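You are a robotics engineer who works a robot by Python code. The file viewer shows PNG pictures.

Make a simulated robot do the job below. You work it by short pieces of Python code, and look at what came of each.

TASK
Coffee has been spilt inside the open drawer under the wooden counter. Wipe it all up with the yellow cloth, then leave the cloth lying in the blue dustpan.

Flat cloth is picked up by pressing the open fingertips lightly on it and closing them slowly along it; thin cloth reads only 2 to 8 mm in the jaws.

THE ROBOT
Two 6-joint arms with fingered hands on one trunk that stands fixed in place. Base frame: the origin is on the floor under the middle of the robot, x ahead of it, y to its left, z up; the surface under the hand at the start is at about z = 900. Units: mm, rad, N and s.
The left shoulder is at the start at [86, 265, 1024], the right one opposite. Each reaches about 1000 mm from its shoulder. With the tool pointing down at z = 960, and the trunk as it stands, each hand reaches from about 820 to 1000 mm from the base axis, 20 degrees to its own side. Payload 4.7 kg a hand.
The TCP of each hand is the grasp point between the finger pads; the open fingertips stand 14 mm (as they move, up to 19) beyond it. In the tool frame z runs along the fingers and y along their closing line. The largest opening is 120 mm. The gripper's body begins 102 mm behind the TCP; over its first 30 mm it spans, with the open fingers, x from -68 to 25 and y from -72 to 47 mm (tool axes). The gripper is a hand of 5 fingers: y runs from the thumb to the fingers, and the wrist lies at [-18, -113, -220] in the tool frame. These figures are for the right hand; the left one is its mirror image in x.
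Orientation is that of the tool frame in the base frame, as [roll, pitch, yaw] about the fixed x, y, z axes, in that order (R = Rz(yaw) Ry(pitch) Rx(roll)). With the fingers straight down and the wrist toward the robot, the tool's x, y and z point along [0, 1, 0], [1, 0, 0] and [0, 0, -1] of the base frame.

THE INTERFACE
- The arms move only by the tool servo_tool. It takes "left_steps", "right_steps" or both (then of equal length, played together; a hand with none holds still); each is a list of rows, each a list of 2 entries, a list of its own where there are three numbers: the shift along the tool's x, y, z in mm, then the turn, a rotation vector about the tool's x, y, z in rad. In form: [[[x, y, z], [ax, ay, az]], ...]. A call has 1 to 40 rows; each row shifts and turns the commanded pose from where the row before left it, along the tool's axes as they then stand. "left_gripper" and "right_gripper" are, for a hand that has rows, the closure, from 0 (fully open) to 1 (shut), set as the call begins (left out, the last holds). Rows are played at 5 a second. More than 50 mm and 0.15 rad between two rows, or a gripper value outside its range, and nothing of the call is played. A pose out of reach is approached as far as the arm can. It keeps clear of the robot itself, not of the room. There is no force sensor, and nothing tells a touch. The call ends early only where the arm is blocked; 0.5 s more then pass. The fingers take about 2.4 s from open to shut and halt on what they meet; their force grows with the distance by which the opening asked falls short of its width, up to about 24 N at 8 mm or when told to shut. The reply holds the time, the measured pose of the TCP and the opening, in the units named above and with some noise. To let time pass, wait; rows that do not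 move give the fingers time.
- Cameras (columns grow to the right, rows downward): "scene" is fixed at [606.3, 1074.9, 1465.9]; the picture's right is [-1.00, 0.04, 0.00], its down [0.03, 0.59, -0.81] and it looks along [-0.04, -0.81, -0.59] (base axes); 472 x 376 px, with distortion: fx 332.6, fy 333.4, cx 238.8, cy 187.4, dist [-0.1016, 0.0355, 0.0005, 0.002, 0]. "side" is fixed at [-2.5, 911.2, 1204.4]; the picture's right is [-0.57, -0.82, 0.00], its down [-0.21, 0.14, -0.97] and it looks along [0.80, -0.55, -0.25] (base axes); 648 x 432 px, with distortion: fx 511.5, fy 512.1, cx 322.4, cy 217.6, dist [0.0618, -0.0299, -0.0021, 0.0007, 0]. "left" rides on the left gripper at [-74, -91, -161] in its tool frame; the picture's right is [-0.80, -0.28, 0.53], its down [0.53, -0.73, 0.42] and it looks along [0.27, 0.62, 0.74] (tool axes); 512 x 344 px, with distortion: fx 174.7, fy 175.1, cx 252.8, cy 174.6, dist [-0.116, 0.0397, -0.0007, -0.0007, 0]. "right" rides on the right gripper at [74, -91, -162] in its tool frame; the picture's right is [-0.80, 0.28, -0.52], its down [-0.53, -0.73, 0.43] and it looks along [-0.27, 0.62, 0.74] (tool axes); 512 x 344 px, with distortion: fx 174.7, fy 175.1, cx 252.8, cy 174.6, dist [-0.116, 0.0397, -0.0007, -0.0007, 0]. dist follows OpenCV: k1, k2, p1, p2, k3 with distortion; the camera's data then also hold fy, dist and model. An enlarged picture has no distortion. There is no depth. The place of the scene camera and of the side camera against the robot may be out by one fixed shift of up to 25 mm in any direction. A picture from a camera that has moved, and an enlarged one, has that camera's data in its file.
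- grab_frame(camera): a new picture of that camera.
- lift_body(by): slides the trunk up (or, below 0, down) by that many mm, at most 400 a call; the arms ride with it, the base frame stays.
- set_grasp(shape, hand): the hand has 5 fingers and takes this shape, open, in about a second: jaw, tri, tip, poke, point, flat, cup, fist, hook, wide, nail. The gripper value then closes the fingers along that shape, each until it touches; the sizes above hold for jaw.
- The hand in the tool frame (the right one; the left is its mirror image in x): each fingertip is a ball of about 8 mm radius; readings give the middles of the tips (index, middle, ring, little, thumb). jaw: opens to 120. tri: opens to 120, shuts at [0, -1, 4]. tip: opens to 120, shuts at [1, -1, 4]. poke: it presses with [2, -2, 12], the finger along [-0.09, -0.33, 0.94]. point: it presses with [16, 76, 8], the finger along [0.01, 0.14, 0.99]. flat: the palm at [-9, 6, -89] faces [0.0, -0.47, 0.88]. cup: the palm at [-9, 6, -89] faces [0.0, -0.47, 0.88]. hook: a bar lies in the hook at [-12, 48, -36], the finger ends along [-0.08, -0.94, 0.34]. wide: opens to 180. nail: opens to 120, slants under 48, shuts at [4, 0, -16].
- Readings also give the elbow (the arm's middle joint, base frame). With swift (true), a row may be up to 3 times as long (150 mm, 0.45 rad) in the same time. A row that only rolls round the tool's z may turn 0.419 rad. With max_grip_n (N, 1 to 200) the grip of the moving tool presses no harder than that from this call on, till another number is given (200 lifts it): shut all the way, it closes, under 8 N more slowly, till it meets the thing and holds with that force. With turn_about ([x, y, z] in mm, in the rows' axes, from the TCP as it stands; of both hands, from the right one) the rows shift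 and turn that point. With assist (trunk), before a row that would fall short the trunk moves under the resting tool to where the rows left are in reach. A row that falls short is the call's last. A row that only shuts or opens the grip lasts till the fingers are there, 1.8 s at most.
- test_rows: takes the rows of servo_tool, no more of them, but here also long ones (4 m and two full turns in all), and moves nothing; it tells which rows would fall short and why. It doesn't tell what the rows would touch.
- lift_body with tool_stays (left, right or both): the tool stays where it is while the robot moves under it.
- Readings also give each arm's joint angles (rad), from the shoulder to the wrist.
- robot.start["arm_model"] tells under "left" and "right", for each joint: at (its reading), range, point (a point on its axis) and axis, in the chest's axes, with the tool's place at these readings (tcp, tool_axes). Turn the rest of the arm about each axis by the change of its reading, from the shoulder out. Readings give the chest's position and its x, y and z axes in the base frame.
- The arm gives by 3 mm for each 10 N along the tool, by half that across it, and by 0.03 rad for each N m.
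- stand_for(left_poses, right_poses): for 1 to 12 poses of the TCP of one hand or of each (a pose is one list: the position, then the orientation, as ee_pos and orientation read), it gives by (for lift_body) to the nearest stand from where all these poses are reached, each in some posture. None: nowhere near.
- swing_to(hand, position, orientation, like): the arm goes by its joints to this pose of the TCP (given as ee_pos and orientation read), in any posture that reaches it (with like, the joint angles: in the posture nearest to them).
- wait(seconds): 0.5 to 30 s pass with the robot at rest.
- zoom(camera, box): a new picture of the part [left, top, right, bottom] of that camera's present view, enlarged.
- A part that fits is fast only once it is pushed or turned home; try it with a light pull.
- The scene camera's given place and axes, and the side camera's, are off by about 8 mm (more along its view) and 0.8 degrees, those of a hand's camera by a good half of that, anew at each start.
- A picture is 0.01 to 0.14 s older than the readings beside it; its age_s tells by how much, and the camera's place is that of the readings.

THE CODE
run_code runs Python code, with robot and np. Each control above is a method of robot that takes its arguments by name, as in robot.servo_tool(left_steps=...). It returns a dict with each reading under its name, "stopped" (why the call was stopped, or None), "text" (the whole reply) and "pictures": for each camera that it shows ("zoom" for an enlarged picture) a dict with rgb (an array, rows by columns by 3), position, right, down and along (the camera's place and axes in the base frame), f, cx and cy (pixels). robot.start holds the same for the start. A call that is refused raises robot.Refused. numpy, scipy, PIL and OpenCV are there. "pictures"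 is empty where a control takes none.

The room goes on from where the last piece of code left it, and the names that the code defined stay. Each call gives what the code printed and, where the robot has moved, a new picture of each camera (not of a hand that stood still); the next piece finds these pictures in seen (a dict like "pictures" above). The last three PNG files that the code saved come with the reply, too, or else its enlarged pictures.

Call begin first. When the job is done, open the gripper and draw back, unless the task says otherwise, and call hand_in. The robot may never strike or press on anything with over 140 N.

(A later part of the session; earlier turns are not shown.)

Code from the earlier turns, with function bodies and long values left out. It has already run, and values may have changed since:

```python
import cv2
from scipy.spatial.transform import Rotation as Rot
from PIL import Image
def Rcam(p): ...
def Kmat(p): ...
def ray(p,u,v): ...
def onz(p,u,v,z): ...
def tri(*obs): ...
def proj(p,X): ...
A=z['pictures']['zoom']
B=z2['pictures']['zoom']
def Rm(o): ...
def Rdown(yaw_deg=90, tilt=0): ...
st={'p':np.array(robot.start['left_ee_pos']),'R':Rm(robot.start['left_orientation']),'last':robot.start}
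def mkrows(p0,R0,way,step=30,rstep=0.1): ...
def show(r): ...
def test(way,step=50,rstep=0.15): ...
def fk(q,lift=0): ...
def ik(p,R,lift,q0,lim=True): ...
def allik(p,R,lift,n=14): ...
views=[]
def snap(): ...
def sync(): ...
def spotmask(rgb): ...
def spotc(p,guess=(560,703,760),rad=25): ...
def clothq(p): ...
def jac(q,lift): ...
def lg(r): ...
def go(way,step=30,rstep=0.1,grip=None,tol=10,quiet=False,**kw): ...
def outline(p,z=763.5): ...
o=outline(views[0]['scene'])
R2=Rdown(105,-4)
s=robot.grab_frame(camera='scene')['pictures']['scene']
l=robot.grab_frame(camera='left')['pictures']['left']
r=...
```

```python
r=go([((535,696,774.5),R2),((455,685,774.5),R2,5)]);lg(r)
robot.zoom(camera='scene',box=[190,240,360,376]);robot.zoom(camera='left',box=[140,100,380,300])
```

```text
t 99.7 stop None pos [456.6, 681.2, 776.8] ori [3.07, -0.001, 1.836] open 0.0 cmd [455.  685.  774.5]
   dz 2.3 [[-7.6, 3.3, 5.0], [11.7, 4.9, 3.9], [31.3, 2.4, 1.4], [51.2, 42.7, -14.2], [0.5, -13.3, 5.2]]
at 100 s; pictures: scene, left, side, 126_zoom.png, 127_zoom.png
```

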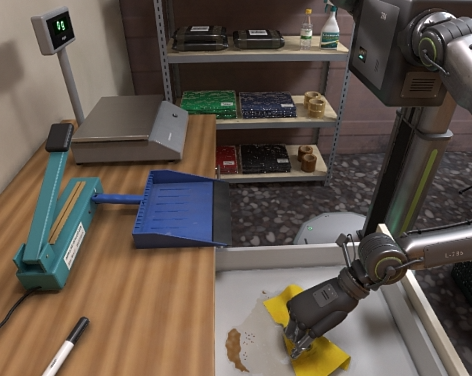

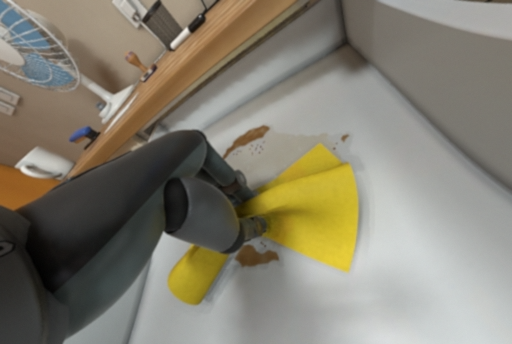

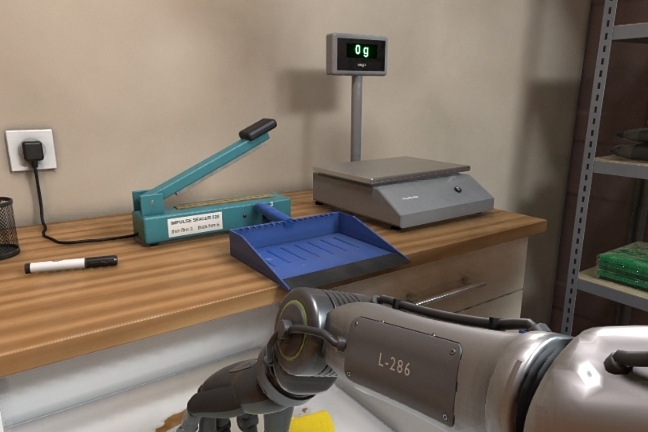

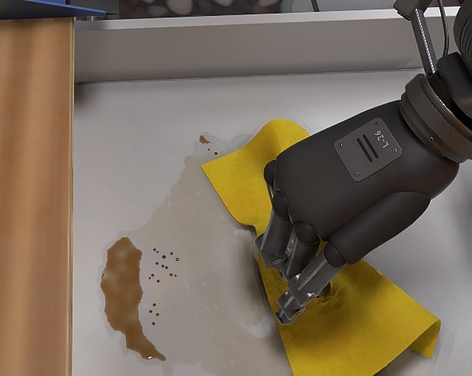

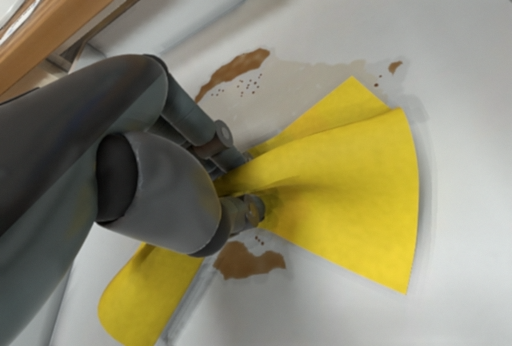

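```python
print(r['left_elbow'],r['left_joint angles'])
r=robot.wait(seconds=2)
test([((455,685,860),R2),((450,620,880),R2)],step=20)
r=go([((455,685,850),R2,10),((450,630,875),R2,15)]);lg(r)
def topview(p,x0=330,x1=690,y0=500,y1=860,z=762,sc=2):
    # rows: x descending (far at top), cols: y descending (left at left)
    xs=np.arange(x1,x0,-1/sc);ys=np.arange(y1,y0,-1/sc);X,Y=np.meshgrid(xs,ys,indexing='ij')
    Q=np.stack([X,Y,np.full_like(X,z)],-1).reshape(-1,3)
    c=(Q-np.array(p['position']))@Rcam(p).T;x=c[:,0]/c[:,2];y=c[:,1]/c[:,2]
    d=p.get('dist')
    if d is not None:
        r2=x*x+y*y;k=1+d[0]*r2+d[1]*r2*r2
        x,y=x*k+2*d[2]*x*y+d[3]*(r2+2*x*x),y*k+d[2]*(r2+2*y*y)+2*d[3]*x*y
    u=(x*p['f']+p['cx']).reshape(X.shape).astype(np.float32);v=(y*p.get('fy',p['f'])+p['cy']).reshape(X.shape).astype(np.float32)
    u[(c[:,2]<=0).reshape(X.shape)]=-10
    im=cv2.remap(p['rgb'],u,v,cv2.INTER_CUBIC)
    for gx in range(int(np.ceil(x0/50))*50,x1,50):
        rr=int((x1-gx)*sc);cv2.line(im,(0,rr),(10,rr),(0,0,255),1);cv2.putText(im,str(gx),(12,rr+4),0,0.4,(0,0,255),1)
        for gy in range(int(np.ceil(y0/50))*50,y1,50): cv2.drawMarker(im,(int((y1-gy)*sc),rr),(0,0,255),cv2.MARKER_CROSS,4,1)
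    for gy in range(int(np.ceil(y0/50))*50,y1,50):
        cc=int((y1-gy)*sc);cv2.putText(im,str(gy),(cc-12,14),0,0.4,(0,0,255),1)
    return im
def look(lbox=[150,90,400,320],sbox=[200,255,380,376]):
    a=robot.zoom(camera='scene',box=sbox)['pictures']['zoom'];b=robot.zoom(camera='left',box=lbox)['pictures']['zoom']
    Image.fromarray(np.hstack([topview(a),topview(b)])).save('top.png');return a,b
a,b=look()
```

```text
[10.9, 644.9, 1077.5] [-0.293, 1.094, 0.0, 1.705, 0.759, -0.679, 0.476]
every row is in reach
left fingertips at the last pose, as now bent (base frame): [[456.0, 611.0, 876.0], [453.0, 631.0, 877.0], [445.0, 649.0, 880.0], [478.0, 678.0, 898.0], [438.0, 615.0, 876.0]]
t 105.4 stop None pos [451.4, 629.0, 876.1] ori [3.07, -0.001, 1.836] open 0.0 cmd [450. 630. 875.]
   dz 1.1 [[-7.6, 3.3, 5.0], [11.7, 4.9, 3.9], [31.3, 2.4, 1.4], [51.2, 42.7, -14.2], [0.5, -13.3, 5.2]]
at 107 s; pictures: scene, left, side, top.png
```

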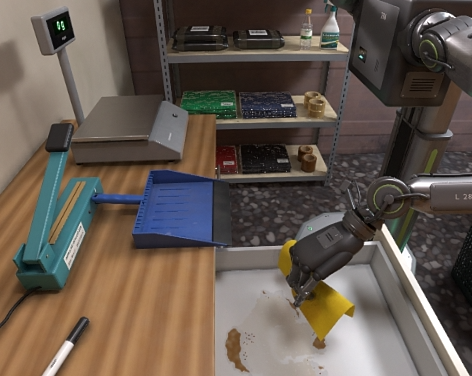

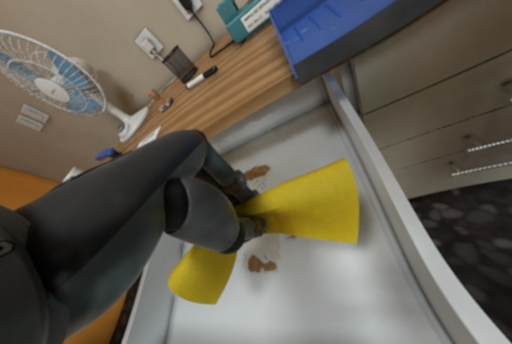

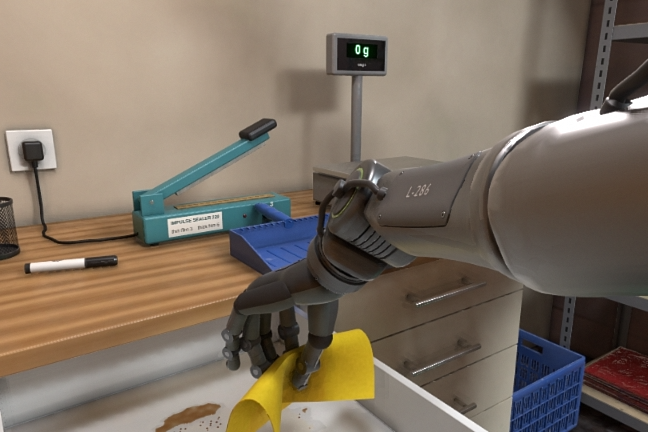

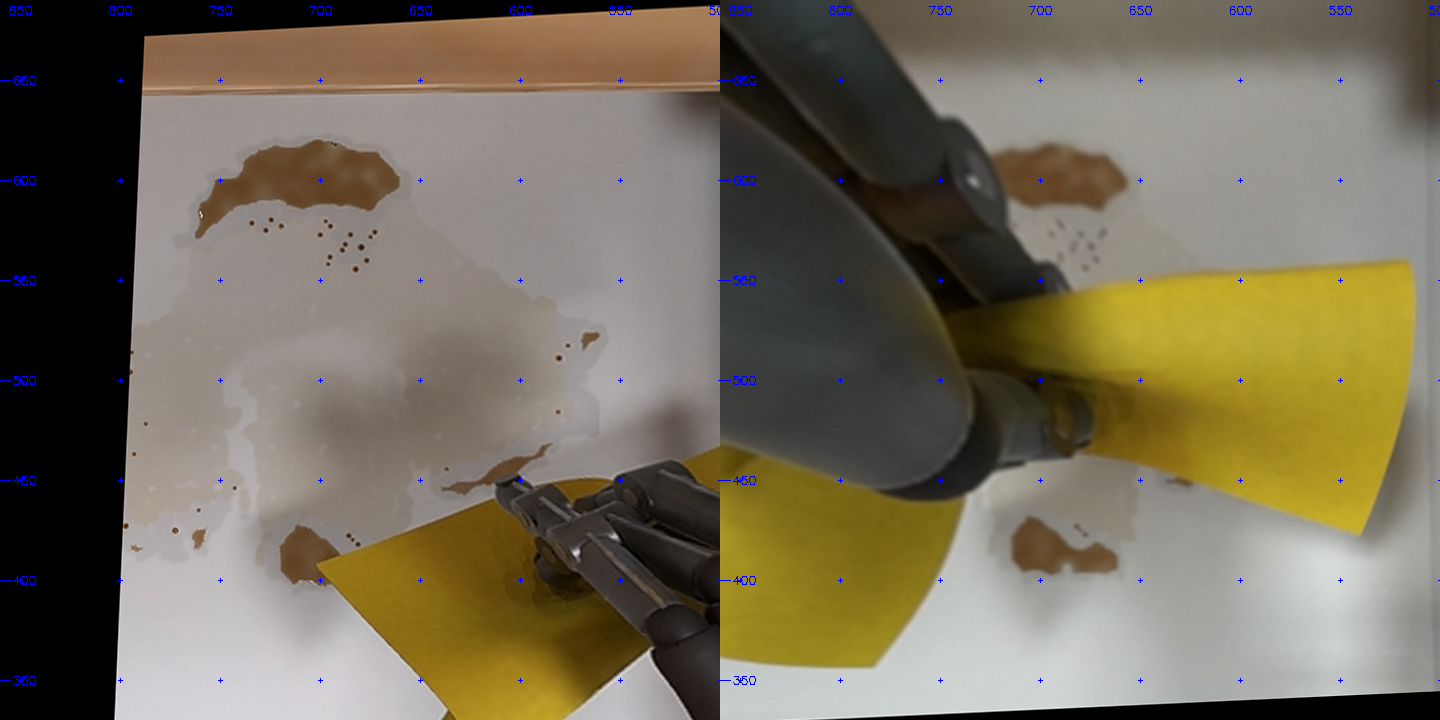

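```python
way=[((442,692,860),R2,20),((442,692,828),R2,10),((405,682,783),R2,6),((405,682,774),R2,3)]
test([w[:2] for w in way],step=15)
r=go(way);lg(r);print(r['left_elbow'],r['left_joint angles'])
a,b=look();im1=Image.open('top.png').copy()
r=robot.wait(seconds=6)
a,b=look();im2=Image.open('top.png').copy()
im1.save('top0.png')
```

```text
every row is in reach
left fingertips at the last pose, as now bent (base frame): [[412.0, 673.0, 770.0], [409.0, 693.0, 771.0], [401.0, 711.0, 774.0], [434.0, 740.0, 792.0], [394.0, 678.0, 770.0]]
t 115.6 stop None pos [405.8, 680.4, 775.7] ori [3.07, 0.0, 1.834] open 0.0 cmd [405. 682. 774.]
   dz 1.7 [[-7.6, 3.3, 5.0], [11.7, 4.9, 3.9], [31.3, 2.4, 1.4], [51.2, 42.7, -14.2], [0.5, -13.3, 5.2]]
[-29.4, 652.6, 1112.0] [-0.443, 1.157, 0.0, 1.785, 0.702, -0.583, 0.6]
at 122 s; pictures: scene, left, side, top.png, top0.png
```

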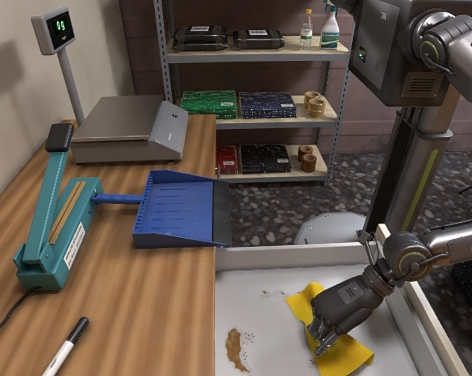

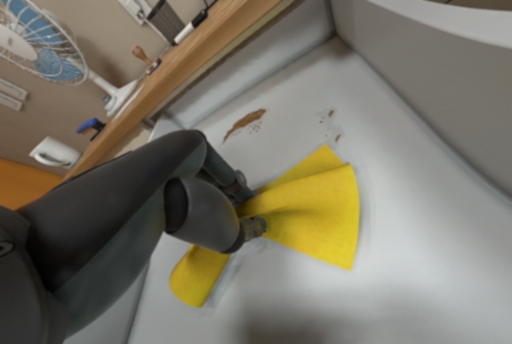

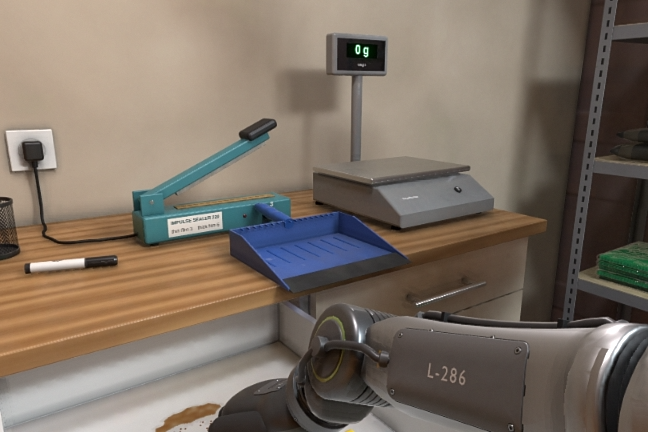

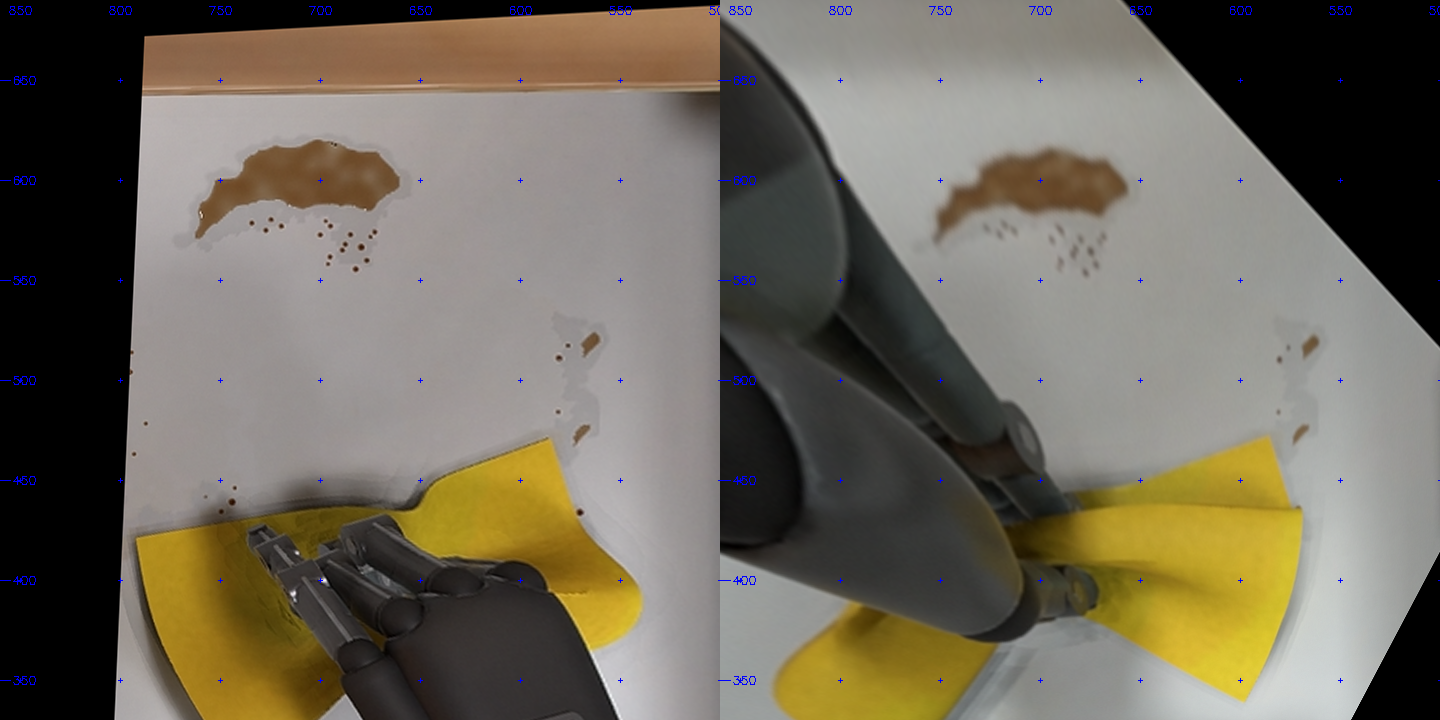

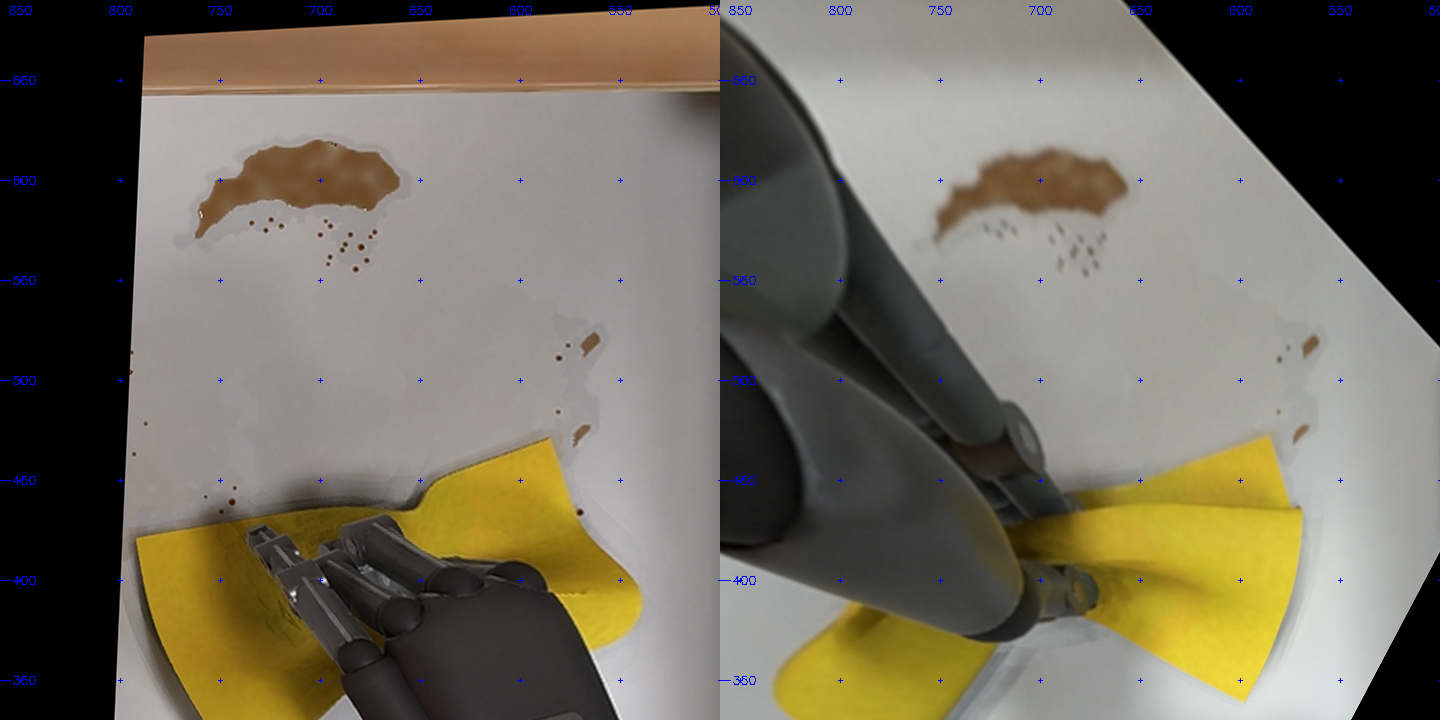

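```python
R3=Rdown(145,-3)
yt=R3[:,1]*[1,1,0];xt=R3[:,0]*[1,1,0];print(xt,yt)
T=np.array([578,766,0.])
def Z(p,z): return np.array([p[0],p[1],z])
way=[((420,686,850),R2,10),(Z(T+65*xt,860),R3,15)]
test([w[:2] for w in way]+[(Z(T+65*xt,828),R3),(Z(T,828),R3),(Z(T-38*yt,775),R3),(Z(T-160*yt,775),R3)],step=25)
print('left wall',[onz(views[3]['left'],*q,762).round() for q in [(228,250),(243,330)]])
r=go(way[:1]);r=go(way[1:]);lg(r);print(r['left_elbow'],r['left_joint angles'])
a,b=look(lbox=[150,90,450,344])
```

```text
[-0.82  0.57  0.  ] [0.57 0.82 0.  ]
every row is in reach
left fingertips at the last pose, as now bent (base frame): [[496.0, 631.0, 771.0], [481.0, 644.0, 772.0], [463.0, 653.0, 775.0], [470.0, 697.0, 792.0], [480.0, 623.0, 771.0]]
left wall [array([577., 888., 762.]), array([408., 887., 762.])]
t 124.3 stop None pos [421.3, 682.9, 850.4] ori [3.07, 0.0, 1.835] open 0.0 cmd [420. 686. 850.]
t 127.3 stop None pos [526.7, 801.3, 859.9] ori [3.091, 0.002, 2.533] open 0.0 cmd [524.8 803.3 860. ]
   dz -0.1 [[-7.6, 3.3, 5.0], [11.7, 4.9, 3.9], [31.3, 2.4, 1.4], [51.2, 42.7, -14.2], [0.5, -13.3, 5.2]]
[111.3, 652.5, 1093.2] [0.035, 1.145, 0.0, 1.489, 0.56, -1.155, 1.026]
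at 127 s; pictures: scene, left, side, top.png
```

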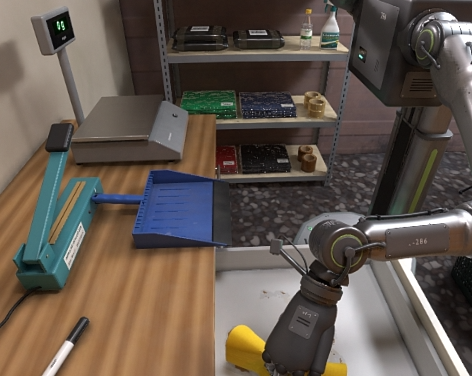

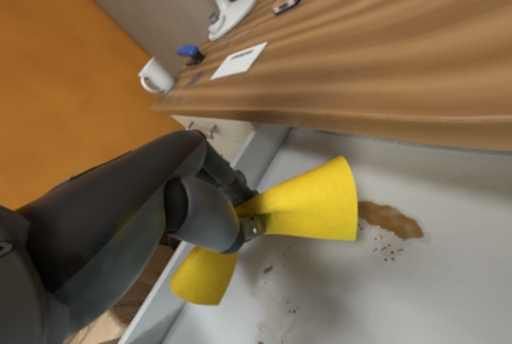

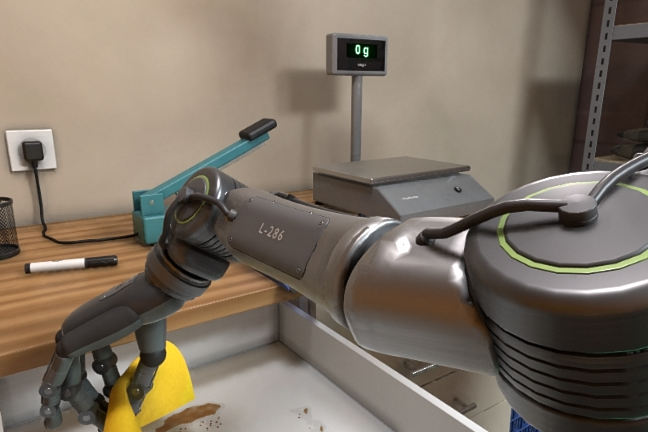

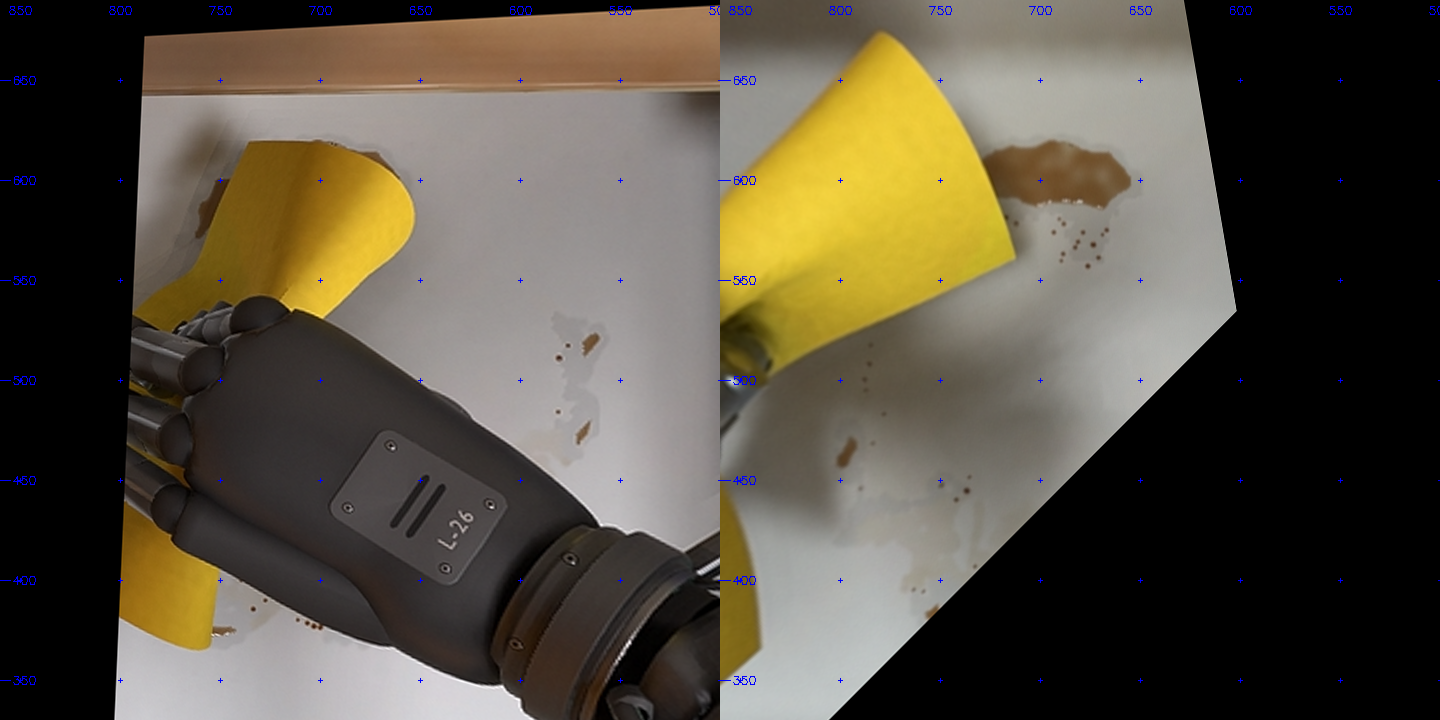

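```python
r=go([(Z(T+30*xt,834),R3,8),(Z(T,829),R3,8)]);lg(r)
robot.zoom(camera='scene',box=[190,240,360,376])
r=go([(Z(T-36*yt,783),R3,5),(Z(T-36*yt,774),R3,3)]);lg(r)
r=robot.wait(seconds=3)
a,b=look(lbox=[200,90,450,320])
```

```text
t 129.7 stop None pos [579.0, 764.7, 830.0] ori [3.089, -0.001, 2.533] open 0.0 cmd [578. 766. 829.]
   dz 1.0 [[-7.6, 3.3, 5.0], [11.7, 4.9, 3.9], [31.3, 2.4, 1.4], [51.2, 42.7, -14.2], [0.5, -13.3, 5.2]]
t 133.5 stop None pos [559.0, 734.4, 775.8] ori [3.087, 0.0, 2.531] open 0.0 cmd [557.4 736.6 774. ]
   dz 1.8 [[-7.6, 3.3, 5.0], [11.7, 4.9, 3.9], [31.3, 2.4, 1.4], [51.2, 42.7, -14.2], [0.5, -13.3, 5.2]]
at 137 s; pictures: scene, left, side, top.png
```

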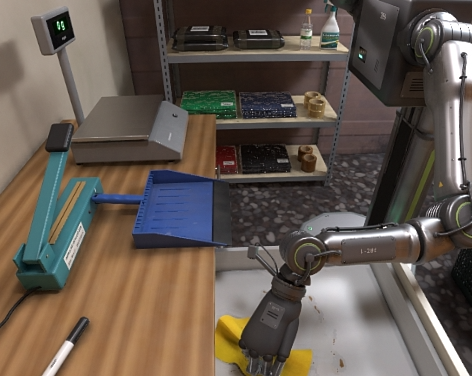

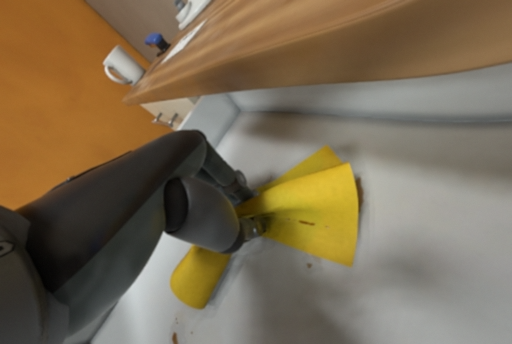

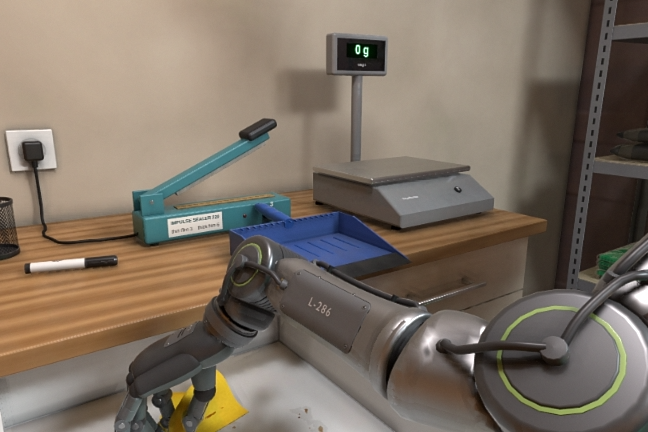

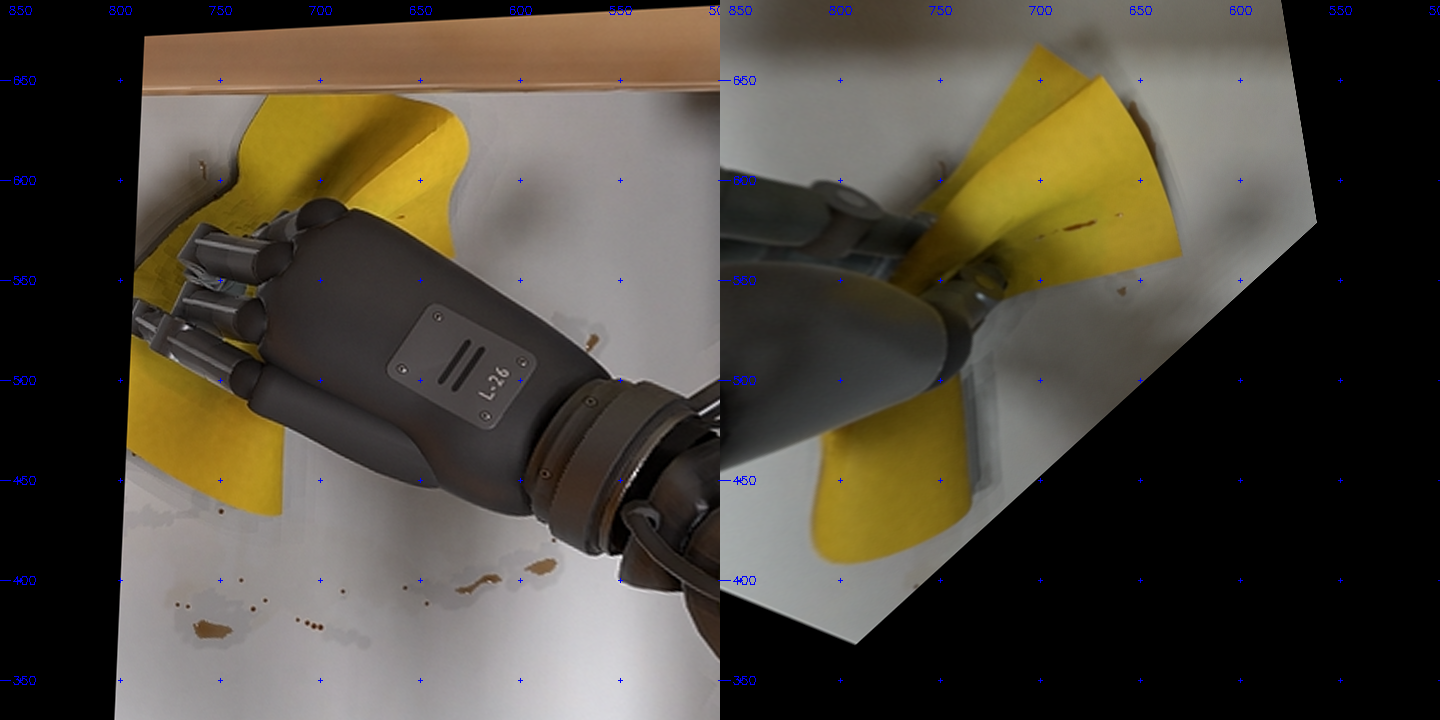

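```python
r=go([((557,675,774.5),R3,3),((520,650,774.5),R3,3)]);lg(r)
r=robot.wait(seconds=2)
r=go([((520,650,850),R3,10),((470,680,930),R3,20)])
a,b=look(lbox=[200,60,480,344])
```

```text
t 144.5 stop None pos [522.8, 646.9, 775.5] ori [3.088, 0.001, 2.535] open 0.0 cmd [520.  650.  774.5]
   dz 1.0 [[-7.6, 3.3, 5.0], [11.7, 4.9, 3.9], [31.3, 2.4, 1.4], [51.2, 42.7, -14.2], [1.2, -12.3, 3.2]]
t 150.1 stop None pos [470.3, 675.5, 928.6] ori [3.088, 0.0, 2.535] open 0.0 cmd [470. 680. 930.]
at 150 s; pictures: scene, left, side, top.png
```

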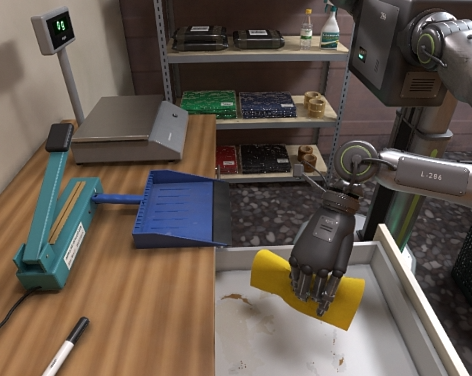

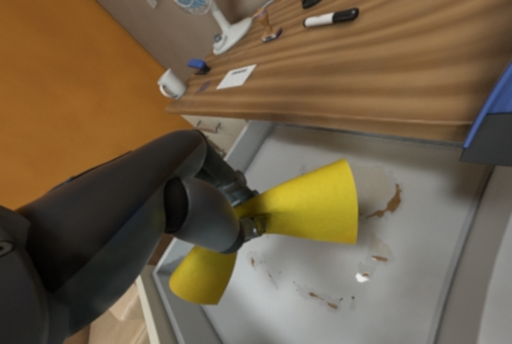

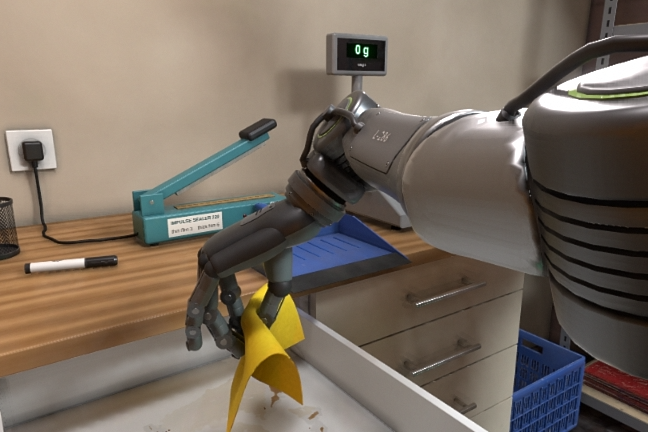

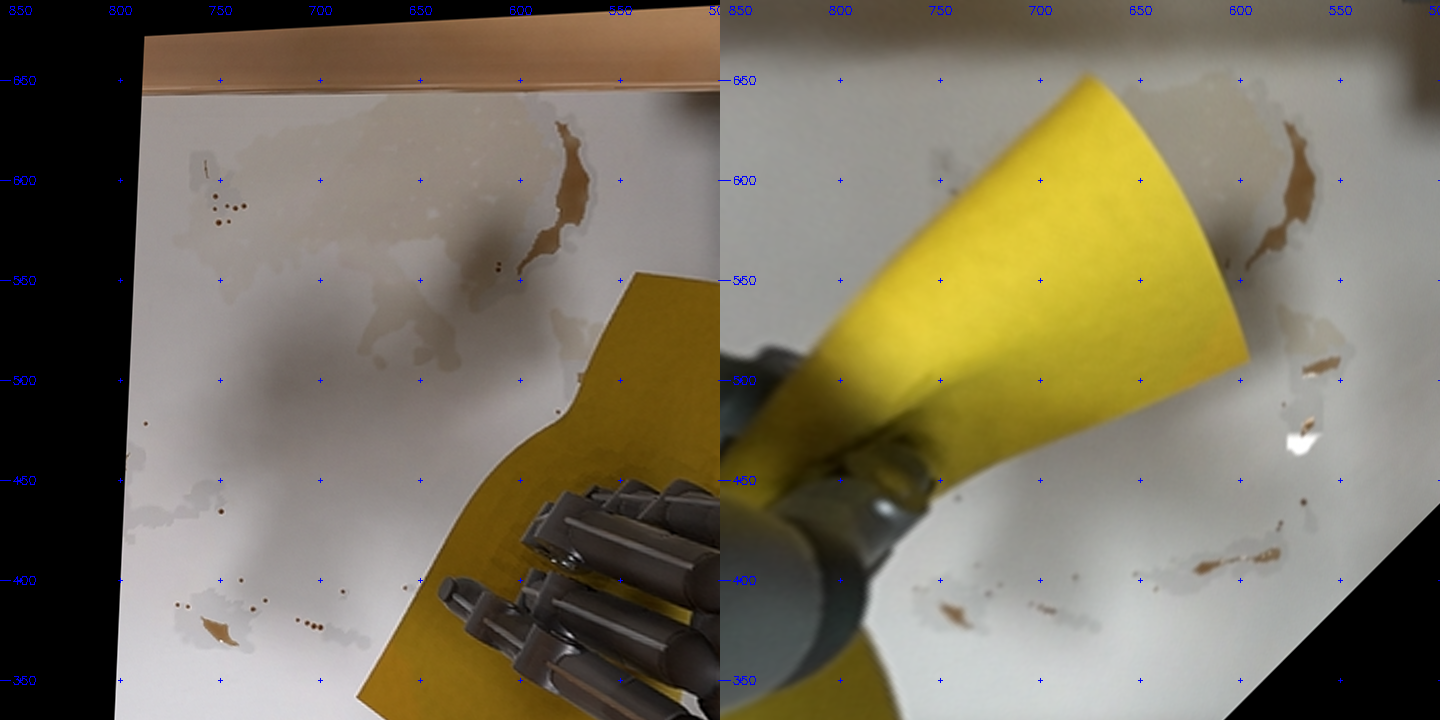

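```python
R4=Rdown(115,-8)
c=np.array([405,598,0.])
way=[(Z(c,900),R4,20),(Z(c,835),R4,15),(Z(c,784),R4,10),(Z(c,774),R4,4)]
test([w[:2] for w in way],step=15)
r=go(way);lg(r);print(r['left_elbow'],r['left_joint angles'])
r=robot.wait(seconds=3)
robot.zoom(camera='scene',box=[220,240,390,376])
r=go([(Z(c,840),R4,10),((450,650,930),Rdown(135,-3),20)])
a,b=look(lbox=[200,60,480,344])
```

```text
every row is in reach
left fingertips at the last pose, as now bent (base frame): [[414.0, 590.0, 768.0], [407.0, 609.0, 769.0], [395.0, 625.0, 772.0], [422.0, 659.0, 792.0], [395.0, 591.0, 767.0]]
t 154.6 stop None pos [407.0, 593.7, 776.8] ori [3.002, 0.001, 2.007] open 0.0 cmd [405. 598. 774.]
   dz 2.8 [[-7.6, 3.3, 5.0], [11.7, 4.9, 3.9], [31.3, 2.4, 1.4], [51.2, 42.7, -14.2], [0.3, -11.5, 4.2]]
[-50.9, 608.8, 1034.7] [-0.424, 0.949, 0.0, 2.054, 0.255, -0.909, 0.953]
t 161.3 stop None pos [451.2, 648.1, 929.6] ori [3.091, 0.001, 2.356] open 0.0 cmd [450. 650. 930.]
at 161 s; pictures: scene, left, side, top.png
```

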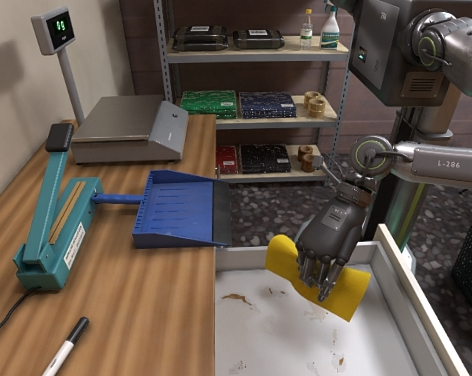

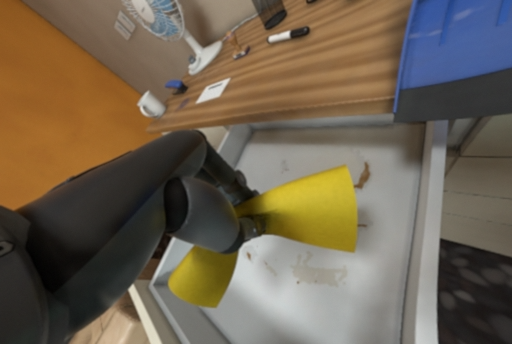

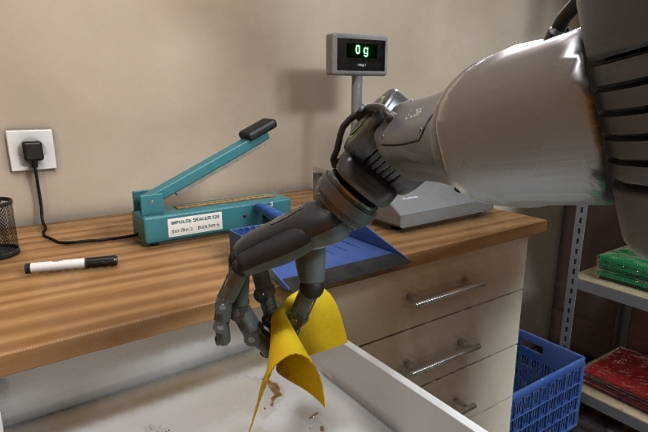

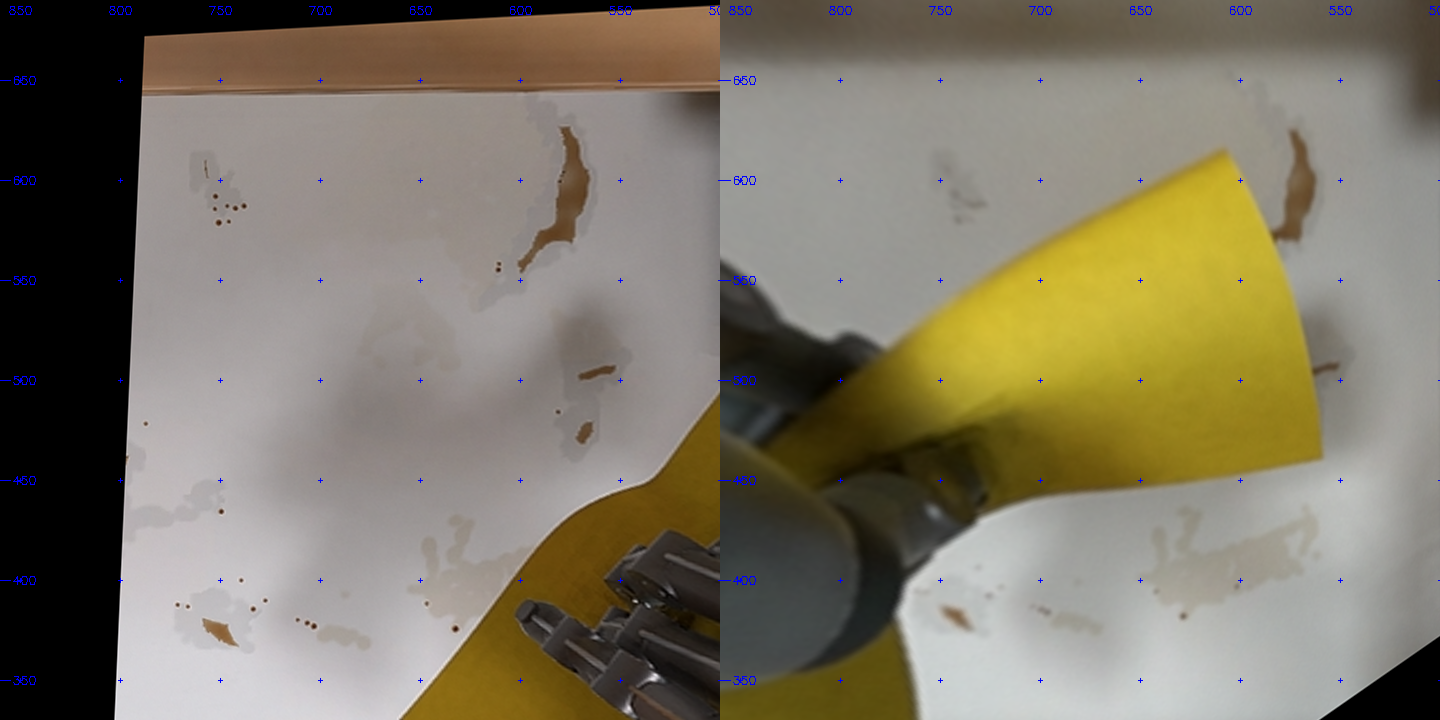

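```python
print('back right floor corner side',onz(B,353,283,762).round(),' wall top',tri((B,356,219),(A,207,203)))
print('hand cam right wall floor',[onz(seen['left'],*q,762).round() for q in [(419,185),(408,300)]],'back',[onz(seen['left'],*q,762).round() for q in [(300,129),(400,133)]])
def Rd(yaw,tilt=0,roll=0):
    return Rdown(yaw,tilt)@Rot.from_rotvec([0,np.radians(roll),0]).as_matrix()
Rt=Rd(160,-7,-5);print('tips z',(np.array(r['left_fingertips'])@Rt.T).round(1),'cam',Rt@[-74,-91,-161])
robot.zoom(camera='side',box=[170,250,410,432])
```

```text
back right floor corner side [725. 501. 762.]  wall top (array([636.4, 544.3, 882.5]), [2.4, 2.4])
hand cam right wall floor [array([591., 492., 762.]), array([428., 489., 762.])] back [array([708., 737., 762.]), array([692., 526., 762.])]
tips z [[  8.8   0.8  -3.9]
 [ -8.8   9.   -4.3]
 [-28.2  13.3  -3.8]
 [-35.   56.6  14.8]
 [ -3.7 -10.3  -5.6]] cam [  18.24 -124.39  154.5 ]
at 161 s; pictures: 170_zoom.png
```

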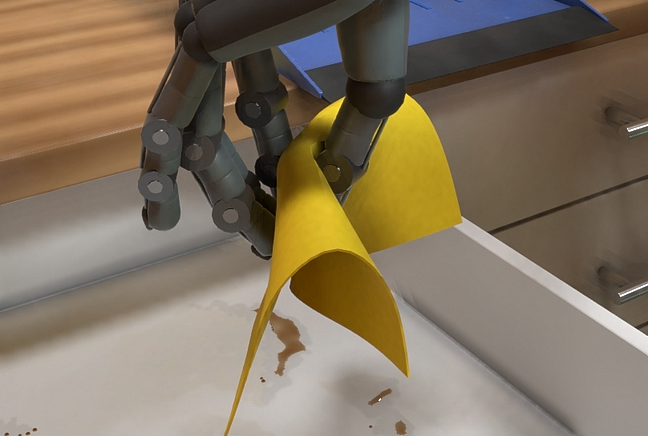

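```python
def dab(c,R,off=(0,0),hi=850,dwell=3,zc=774,back=True):
    c=np.array([c[0],c[1],0.]);o=np.array([off[0],off[1],0.])
    zz=max(hi,st['p'][2])
    way=[(Z(c+o,zz),R,20),(Z(c+o,842),R,15),(Z(c,835),R,10),(Z(c,786),R,10),(Z(c,zc),R,4)]
    rows,_,_=mkrows(st['p'],st['R'],[w[:2] for w in way],30,0.14)
    t=robot.test_rows(left_steps=rows)['text']
    if 'every row' not in t: print(t);raise RuntimeError('reach')
    r=go(way);print('   dz %.1f'%(r['left_ee_pos'][2]-zc),r['left_elbow'],r['left_joint angles'])
    robot.wait(seconds=dwell)
    if back: go([(Z(c,838),R,10),(Z(c+o,842),R,15)],quiet=True)
dab((499,564),Rd(175,-6,-4),off=(0,25))
r=go([((470,660,870),Rd(160,-3),20)])
a,b=look(lbox=[200,60,480,344])
```

```text
left hand would fall short: row 4, 5 (row 4: joint 5 at its end (1 is at the shoulder); short by 4.0 mm and 0.035 rad; another posture of the arm reaches the last pose; with assist the robot looks for a place from which the rows are in reach)
left fingertips at the last pose, as now bent (base frame): [[509.0, 564.0, 768.0], [490.0, 568.0, 768.0], [469.0, 566.0, 769.0], [453.0, 607.0, 787.0], [499.0, 550.0, 768.0]]
Traceback (most recent call last):
  File "code29", line 11, in <module>
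    dab((499,564),Rd(175,-6,-4),off=(0,25))
    ~~~^^^^^^^^^^^^^^^^^^^^^^^^^^^^^^^^^^^^
  File "code29", line 7, in dab
    if 'every row' not in t: print(t);raise RuntimeError('reach')
                                      ^^^^^^^^^^^^^^^^^^^^^^^^^^^
RuntimeError: reach
at 161 s; pictures: scene, side
```

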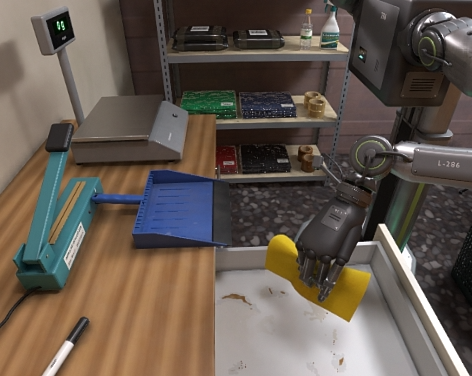

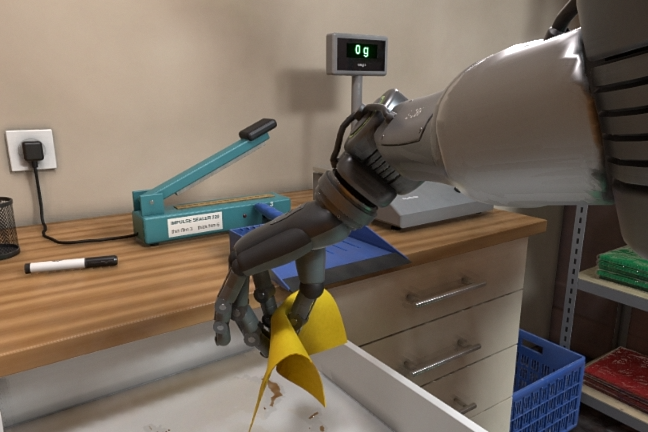

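```python
go([((470,640,858),Rd(140,-3),15)])
dab((499,564),Rd(172,-6,-4),off=(0,25))
print(st['last']['left_elbow'])
r=go([((480,690,870),Rd(160,-3),20)])
a,b=look(lbox=[200,60,500,344])
```

```text
t 163.1 stop None pos [470.5, 635.8, 857.4] ori [3.089, -0.001, 2.444] open 0.0 cmd [470. 640. 858.]
EXTRA ['stopped in row 18 (left hand): the arm was blocked; the commanded pose is now the measured one']
t 167.8 stop stopped in row 18 (left hand): the arm was blocked; the commanded pose is now the measured one pos [501.9, 568.3, 804.6] ori [3.023, 0.073, 2.995] open 0.0 cmd [501.9 568.3 804.6]
time_s: 167.8
left_ee_pos: [501.9, 568.3, 804.6]
left_orientation: [3.023, 0.073, 2.995]
left_opening: 0.0
left_shape: jaw
left_fingertips: [[-7.6, 3.3, 5.0], [11.7, 4.9, 3.9], [31.3, 2.4, 1.4], [51.2, 42.7, -14.2], [0.3, -11.5, 4.2]]
left_joint angles: [0.086, 0.55, 0.0, 1.955, -0.211, -1.868, 1.401]
left_elbow: [142.4, 489.4, 910.9]
right_ee_pos: [697.1, 132.2, 1477.0]
right_orientation: [-3.141, 0.002, 1.572]
right_opening: 119.5
right_shape: jaw
right_fingertips: [[6.7, 67.7, 3.9], [-12.3, 67.9, 4.5], [-33.7, 69.0, -0.3], [-52.0, 66.9, -22.5], [0.0, -68.9, 3.2]]
right_joint angles: [2.044, -0.04, 0.0, 0.695, 0.176, -1.993, 0.593]
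right_elbow: [435.2, -58.8, 1458.9]
left joints allow a turn about the tool's z of: [3.491, -0.175]
trunk travel left (down, up): [-745.0, 195.0]
chest position: [4.6, 3.6, 1268.6]
chest axes: [[1.0, -0.0003, -0.0036], [0.0003, 1.0, -0.0027], [0.0036, 0.0027, 1.0]]
stopped in row 18 (left hand): the arm was blocked; the commanded pose is now the measured one
Traceback (most recent call last):
  File "code30", line 2, in <module>
    dab((499,564),Rd(172,-6,-4),off=(0,25))
    ~~~^^^^^^^^^^^^^^^^^^^^^^^^^^^^^^^^^^^^
  File "code29", line 8, in dab
    r=go(way);print('   dz %.1f'%(r['left_ee_pos'][2]-zc),r['left_elbow'],r['left_joint angles'])
  File "code12", line 10, in go
    st['p']=np.array(r['left_ee_pos']);st['R']=Rm(r['left_orientation']);show(r);print(r['text']);raise RuntimeError('short/stopped')
                                                                                                  ^^^^^^^^^^^^^^^^^^^^^^^^^^^^^^^^^^^
RuntimeError: short/stopped
at 168 s; pictures: scene, left, side
```

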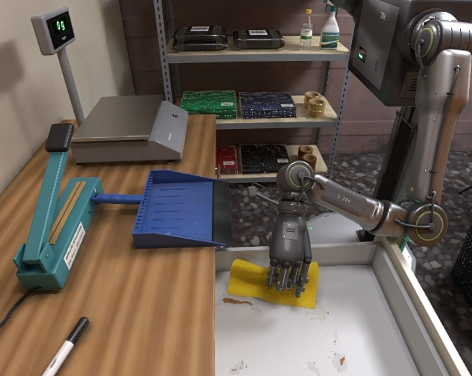

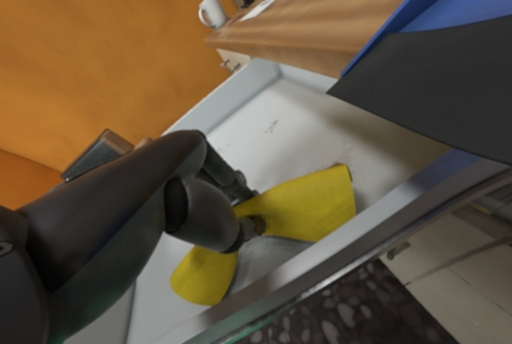

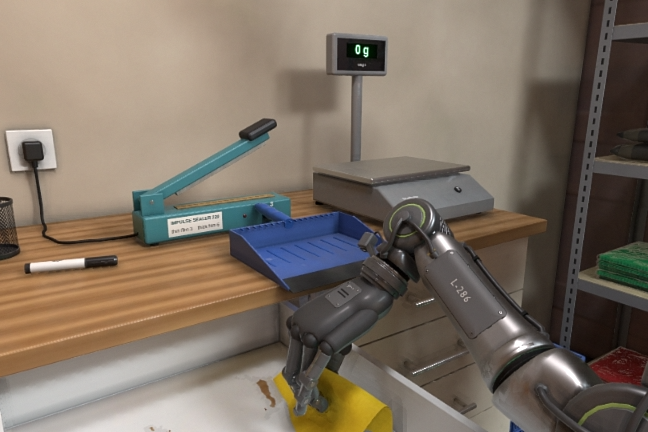

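```python
r=go([((500,570,845),None,10),((470,650,865),Rd(135,-3),15)]);print(r['left_elbow'])
s=robot.grab_frame(camera='scene')['pictures']['scene']['rgb'];s0=robot.start['pictures']['scene']['rgb']
Image.fromarray(np.hstack([s0[200:376,330:472],s[200:376,330:472]])).resize((284*4,176*4),Image.LANCZOS).save('cmp.png')
for lift in (250,350,430):
    for c,R in [((499,564,775),Rd(172,-6,-4)),((499,570,775),Rd(150,-6,-4)),((499,590,775),Rd(125,-6,-4)),((580,575,775),Rd(160,-6,-4)),((585,595,775),Rd(130,-6,-4)),((375,735,775),Rd(115,-6,-4)),((480,790,775),Rd(160,-6,-4)),((580,740,775),Rd(130,-6,-4))]:
        q,e=ik(np.array(c,float),R,lift,[0,0.9,0,1.7,0.4,-1.2,0.9]);pts=fk(q,lift)[2]
        print(lift,c,'e %.1f'%e,'elbow',pts[3].round(),'wrist',pts[5].round(),q,round(jac(q,lift)))
```

```text
t 172.1 stop None pos [469.2, 648.0, 864.8] ori [3.092, 0.0, 2.36] open 0.0 cmd [470. 650. 865.]
[46.6, 652.6, 1085.7]
250 (499, 564, 775) e 0.0 elbow [133. 475. 899.] wrist [447. 434. 980.] [ 0.07  0.51  0.    1.88 -0.23 -1.79  1.41] 95
250 (499, 570, 775) e 0.0 elbow [ 84. 517. 921.] wrist [403. 469. 980.] [-0.04  0.63  0.    1.94 -0.03 -1.5   1.21] 98
250 (499, 590, 775) e 0.0 elbow [ 44. 579. 976.] wrist [369. 539. 980.] [-0.15  0.82  0.    1.89  0.29 -1.1   0.93] 96
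250 (580, 575, 775) e 0.0 elbow [182. 482. 915.] wrist [503. 459. 980.] [ 0.19  0.54  0.    1.7  -0.15 -1.58  1.26] 109
250 (585, 595, 775) e 0.0 elbow [134. 546. 950.] wrist [460. 533. 980.] [ 0.08  0.72  0.    1.69  0.22 -1.18  0.89] 102
250 (375, 735, 775) e 0.0 elbow [ -45.  658. 1137.] wrist [238. 708. 980.] [-0.52  1.21  0.    1.67  0.71 -0.42  0.78] 37
250 (480, 790, 775) e 0.0 elbow [  83.  621. 1029.] wrist [403. 674. 980.] [-0.05  0.98  0.    1.49  0.28 -1.16  1.35] 100
250 (580, 740, 775) e 0.0 elbow [ 137.  604. 1014.] wrist [455. 678. 980.] [ 0.1   0.92  0.    1.35  0.51 -0.87  0.73] 75
350 (499, 564, 775) e 0.0 elbow [120. 434. 977.] wrist [447. 434. 980.] [ 0.04  0.41  0.    1.64 -0.33 -1.52  1.47] 113
350 (499, 570, 775) e 0.0 elbow [ 75. 468. 990.] wrist [403. 469. 980.] [-0.06  0.49  0.    1.7  -0.16 -1.24  1.2 ] 108
350 (499, 590, 775) e 0.0 elbow [  45.  523. 1026.] wrist [369. 539. 980.] [-0.13  0.65  0.    1.65  0.17 -0.89  0.82] 89
350 (580, 575, 775) e 0.0 elbow [175. 445. 993.] wrist [503. 459. 980.] [ 0.17  0.44  0.    1.45 -0.26 -1.32  1.31] 114
350 (585, 595, 775) e 0.0 elbow [ 136.  501. 1016.] wrist [460. 533. 980.] [ 0.08  0.59  0.    1.45  0.11 -0.94  0.84] 92
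350 (375, 735, 775) e 0.0 elbow [ -34.  610. 1134.] wrist [238. 708. 980.] [-0.38  0.95  0.    1.43  0.83 -0.39  0.36] 33
350 (480, 790, 775) e 0.0 elbow [ 104.  575. 1073.] wrist [403. 674. 980.] [ 0.01  0.81  0.    1.24  0.12 -0.96  1.3 ] 90
350 (580, 740, 775) e 0.0 elbow [ 163.  562. 1072.] wrist [455. 678. 980.] [ 0.15  0.77  0.    1.07  0.44 -0.66  0.61] 58
430 (499, 564, 775) e 0.0 elbow [ 128.  409. 1048.] wrist [447. 434. 980.] [ 0.06  0.34  0.    1.39 -0.41 -1.31  1.56] 111
430 (499, 570, 775) e 0.0 elbow [  85.  437. 1056.] wrist [403. 469. 980.] [-0.04  0.41  0.    1.46 -0.27 -1.02  1.25] 98
430 (499, 590, 775) e 0.0 elbow [  62.  487. 1081.] wrist [369. 539. 980.] [-0.09  0.54  0.    1.41  0.11 -0.68  0.77] 72
430 (580, 575, 775) e 0.0 elbow [ 188.  420. 1065.] wrist [503. 459. 980.] [ 0.2   0.38  0.    1.19 -0.35 -1.1   1.4 ] 102
430 (585, 595, 775) e 0.0 elbow [ 154.  470. 1080.] wrist [460. 533. 980.] [ 0.12  0.5   0.    1.18  0.03 -0.71  0.83] 73
430 (375, 735, 775) e 0.0 elbow [  -2.  572. 1157.] wrist [238. 708. 980.] [-0.26  0.81  0.    1.16  1.09 -0.31 -0.08] 24
430 (480, 790, 775) e 0.0 elbow [ 142.  539. 1126.] wrist [403. 674. 980.] [ 0.1   0.7   0.    0.93  0.   -0.73  1.31] 73
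430 (580, 740, 775) e 0.0 elbow [ 210.  526. 1137.] wrist [455. 678. 980.] [ 0.26  0.68  0.    0.7   0.5  -0.41  0.42] 33
at 172 s; pictures: scene, left, side, cmp.png
```

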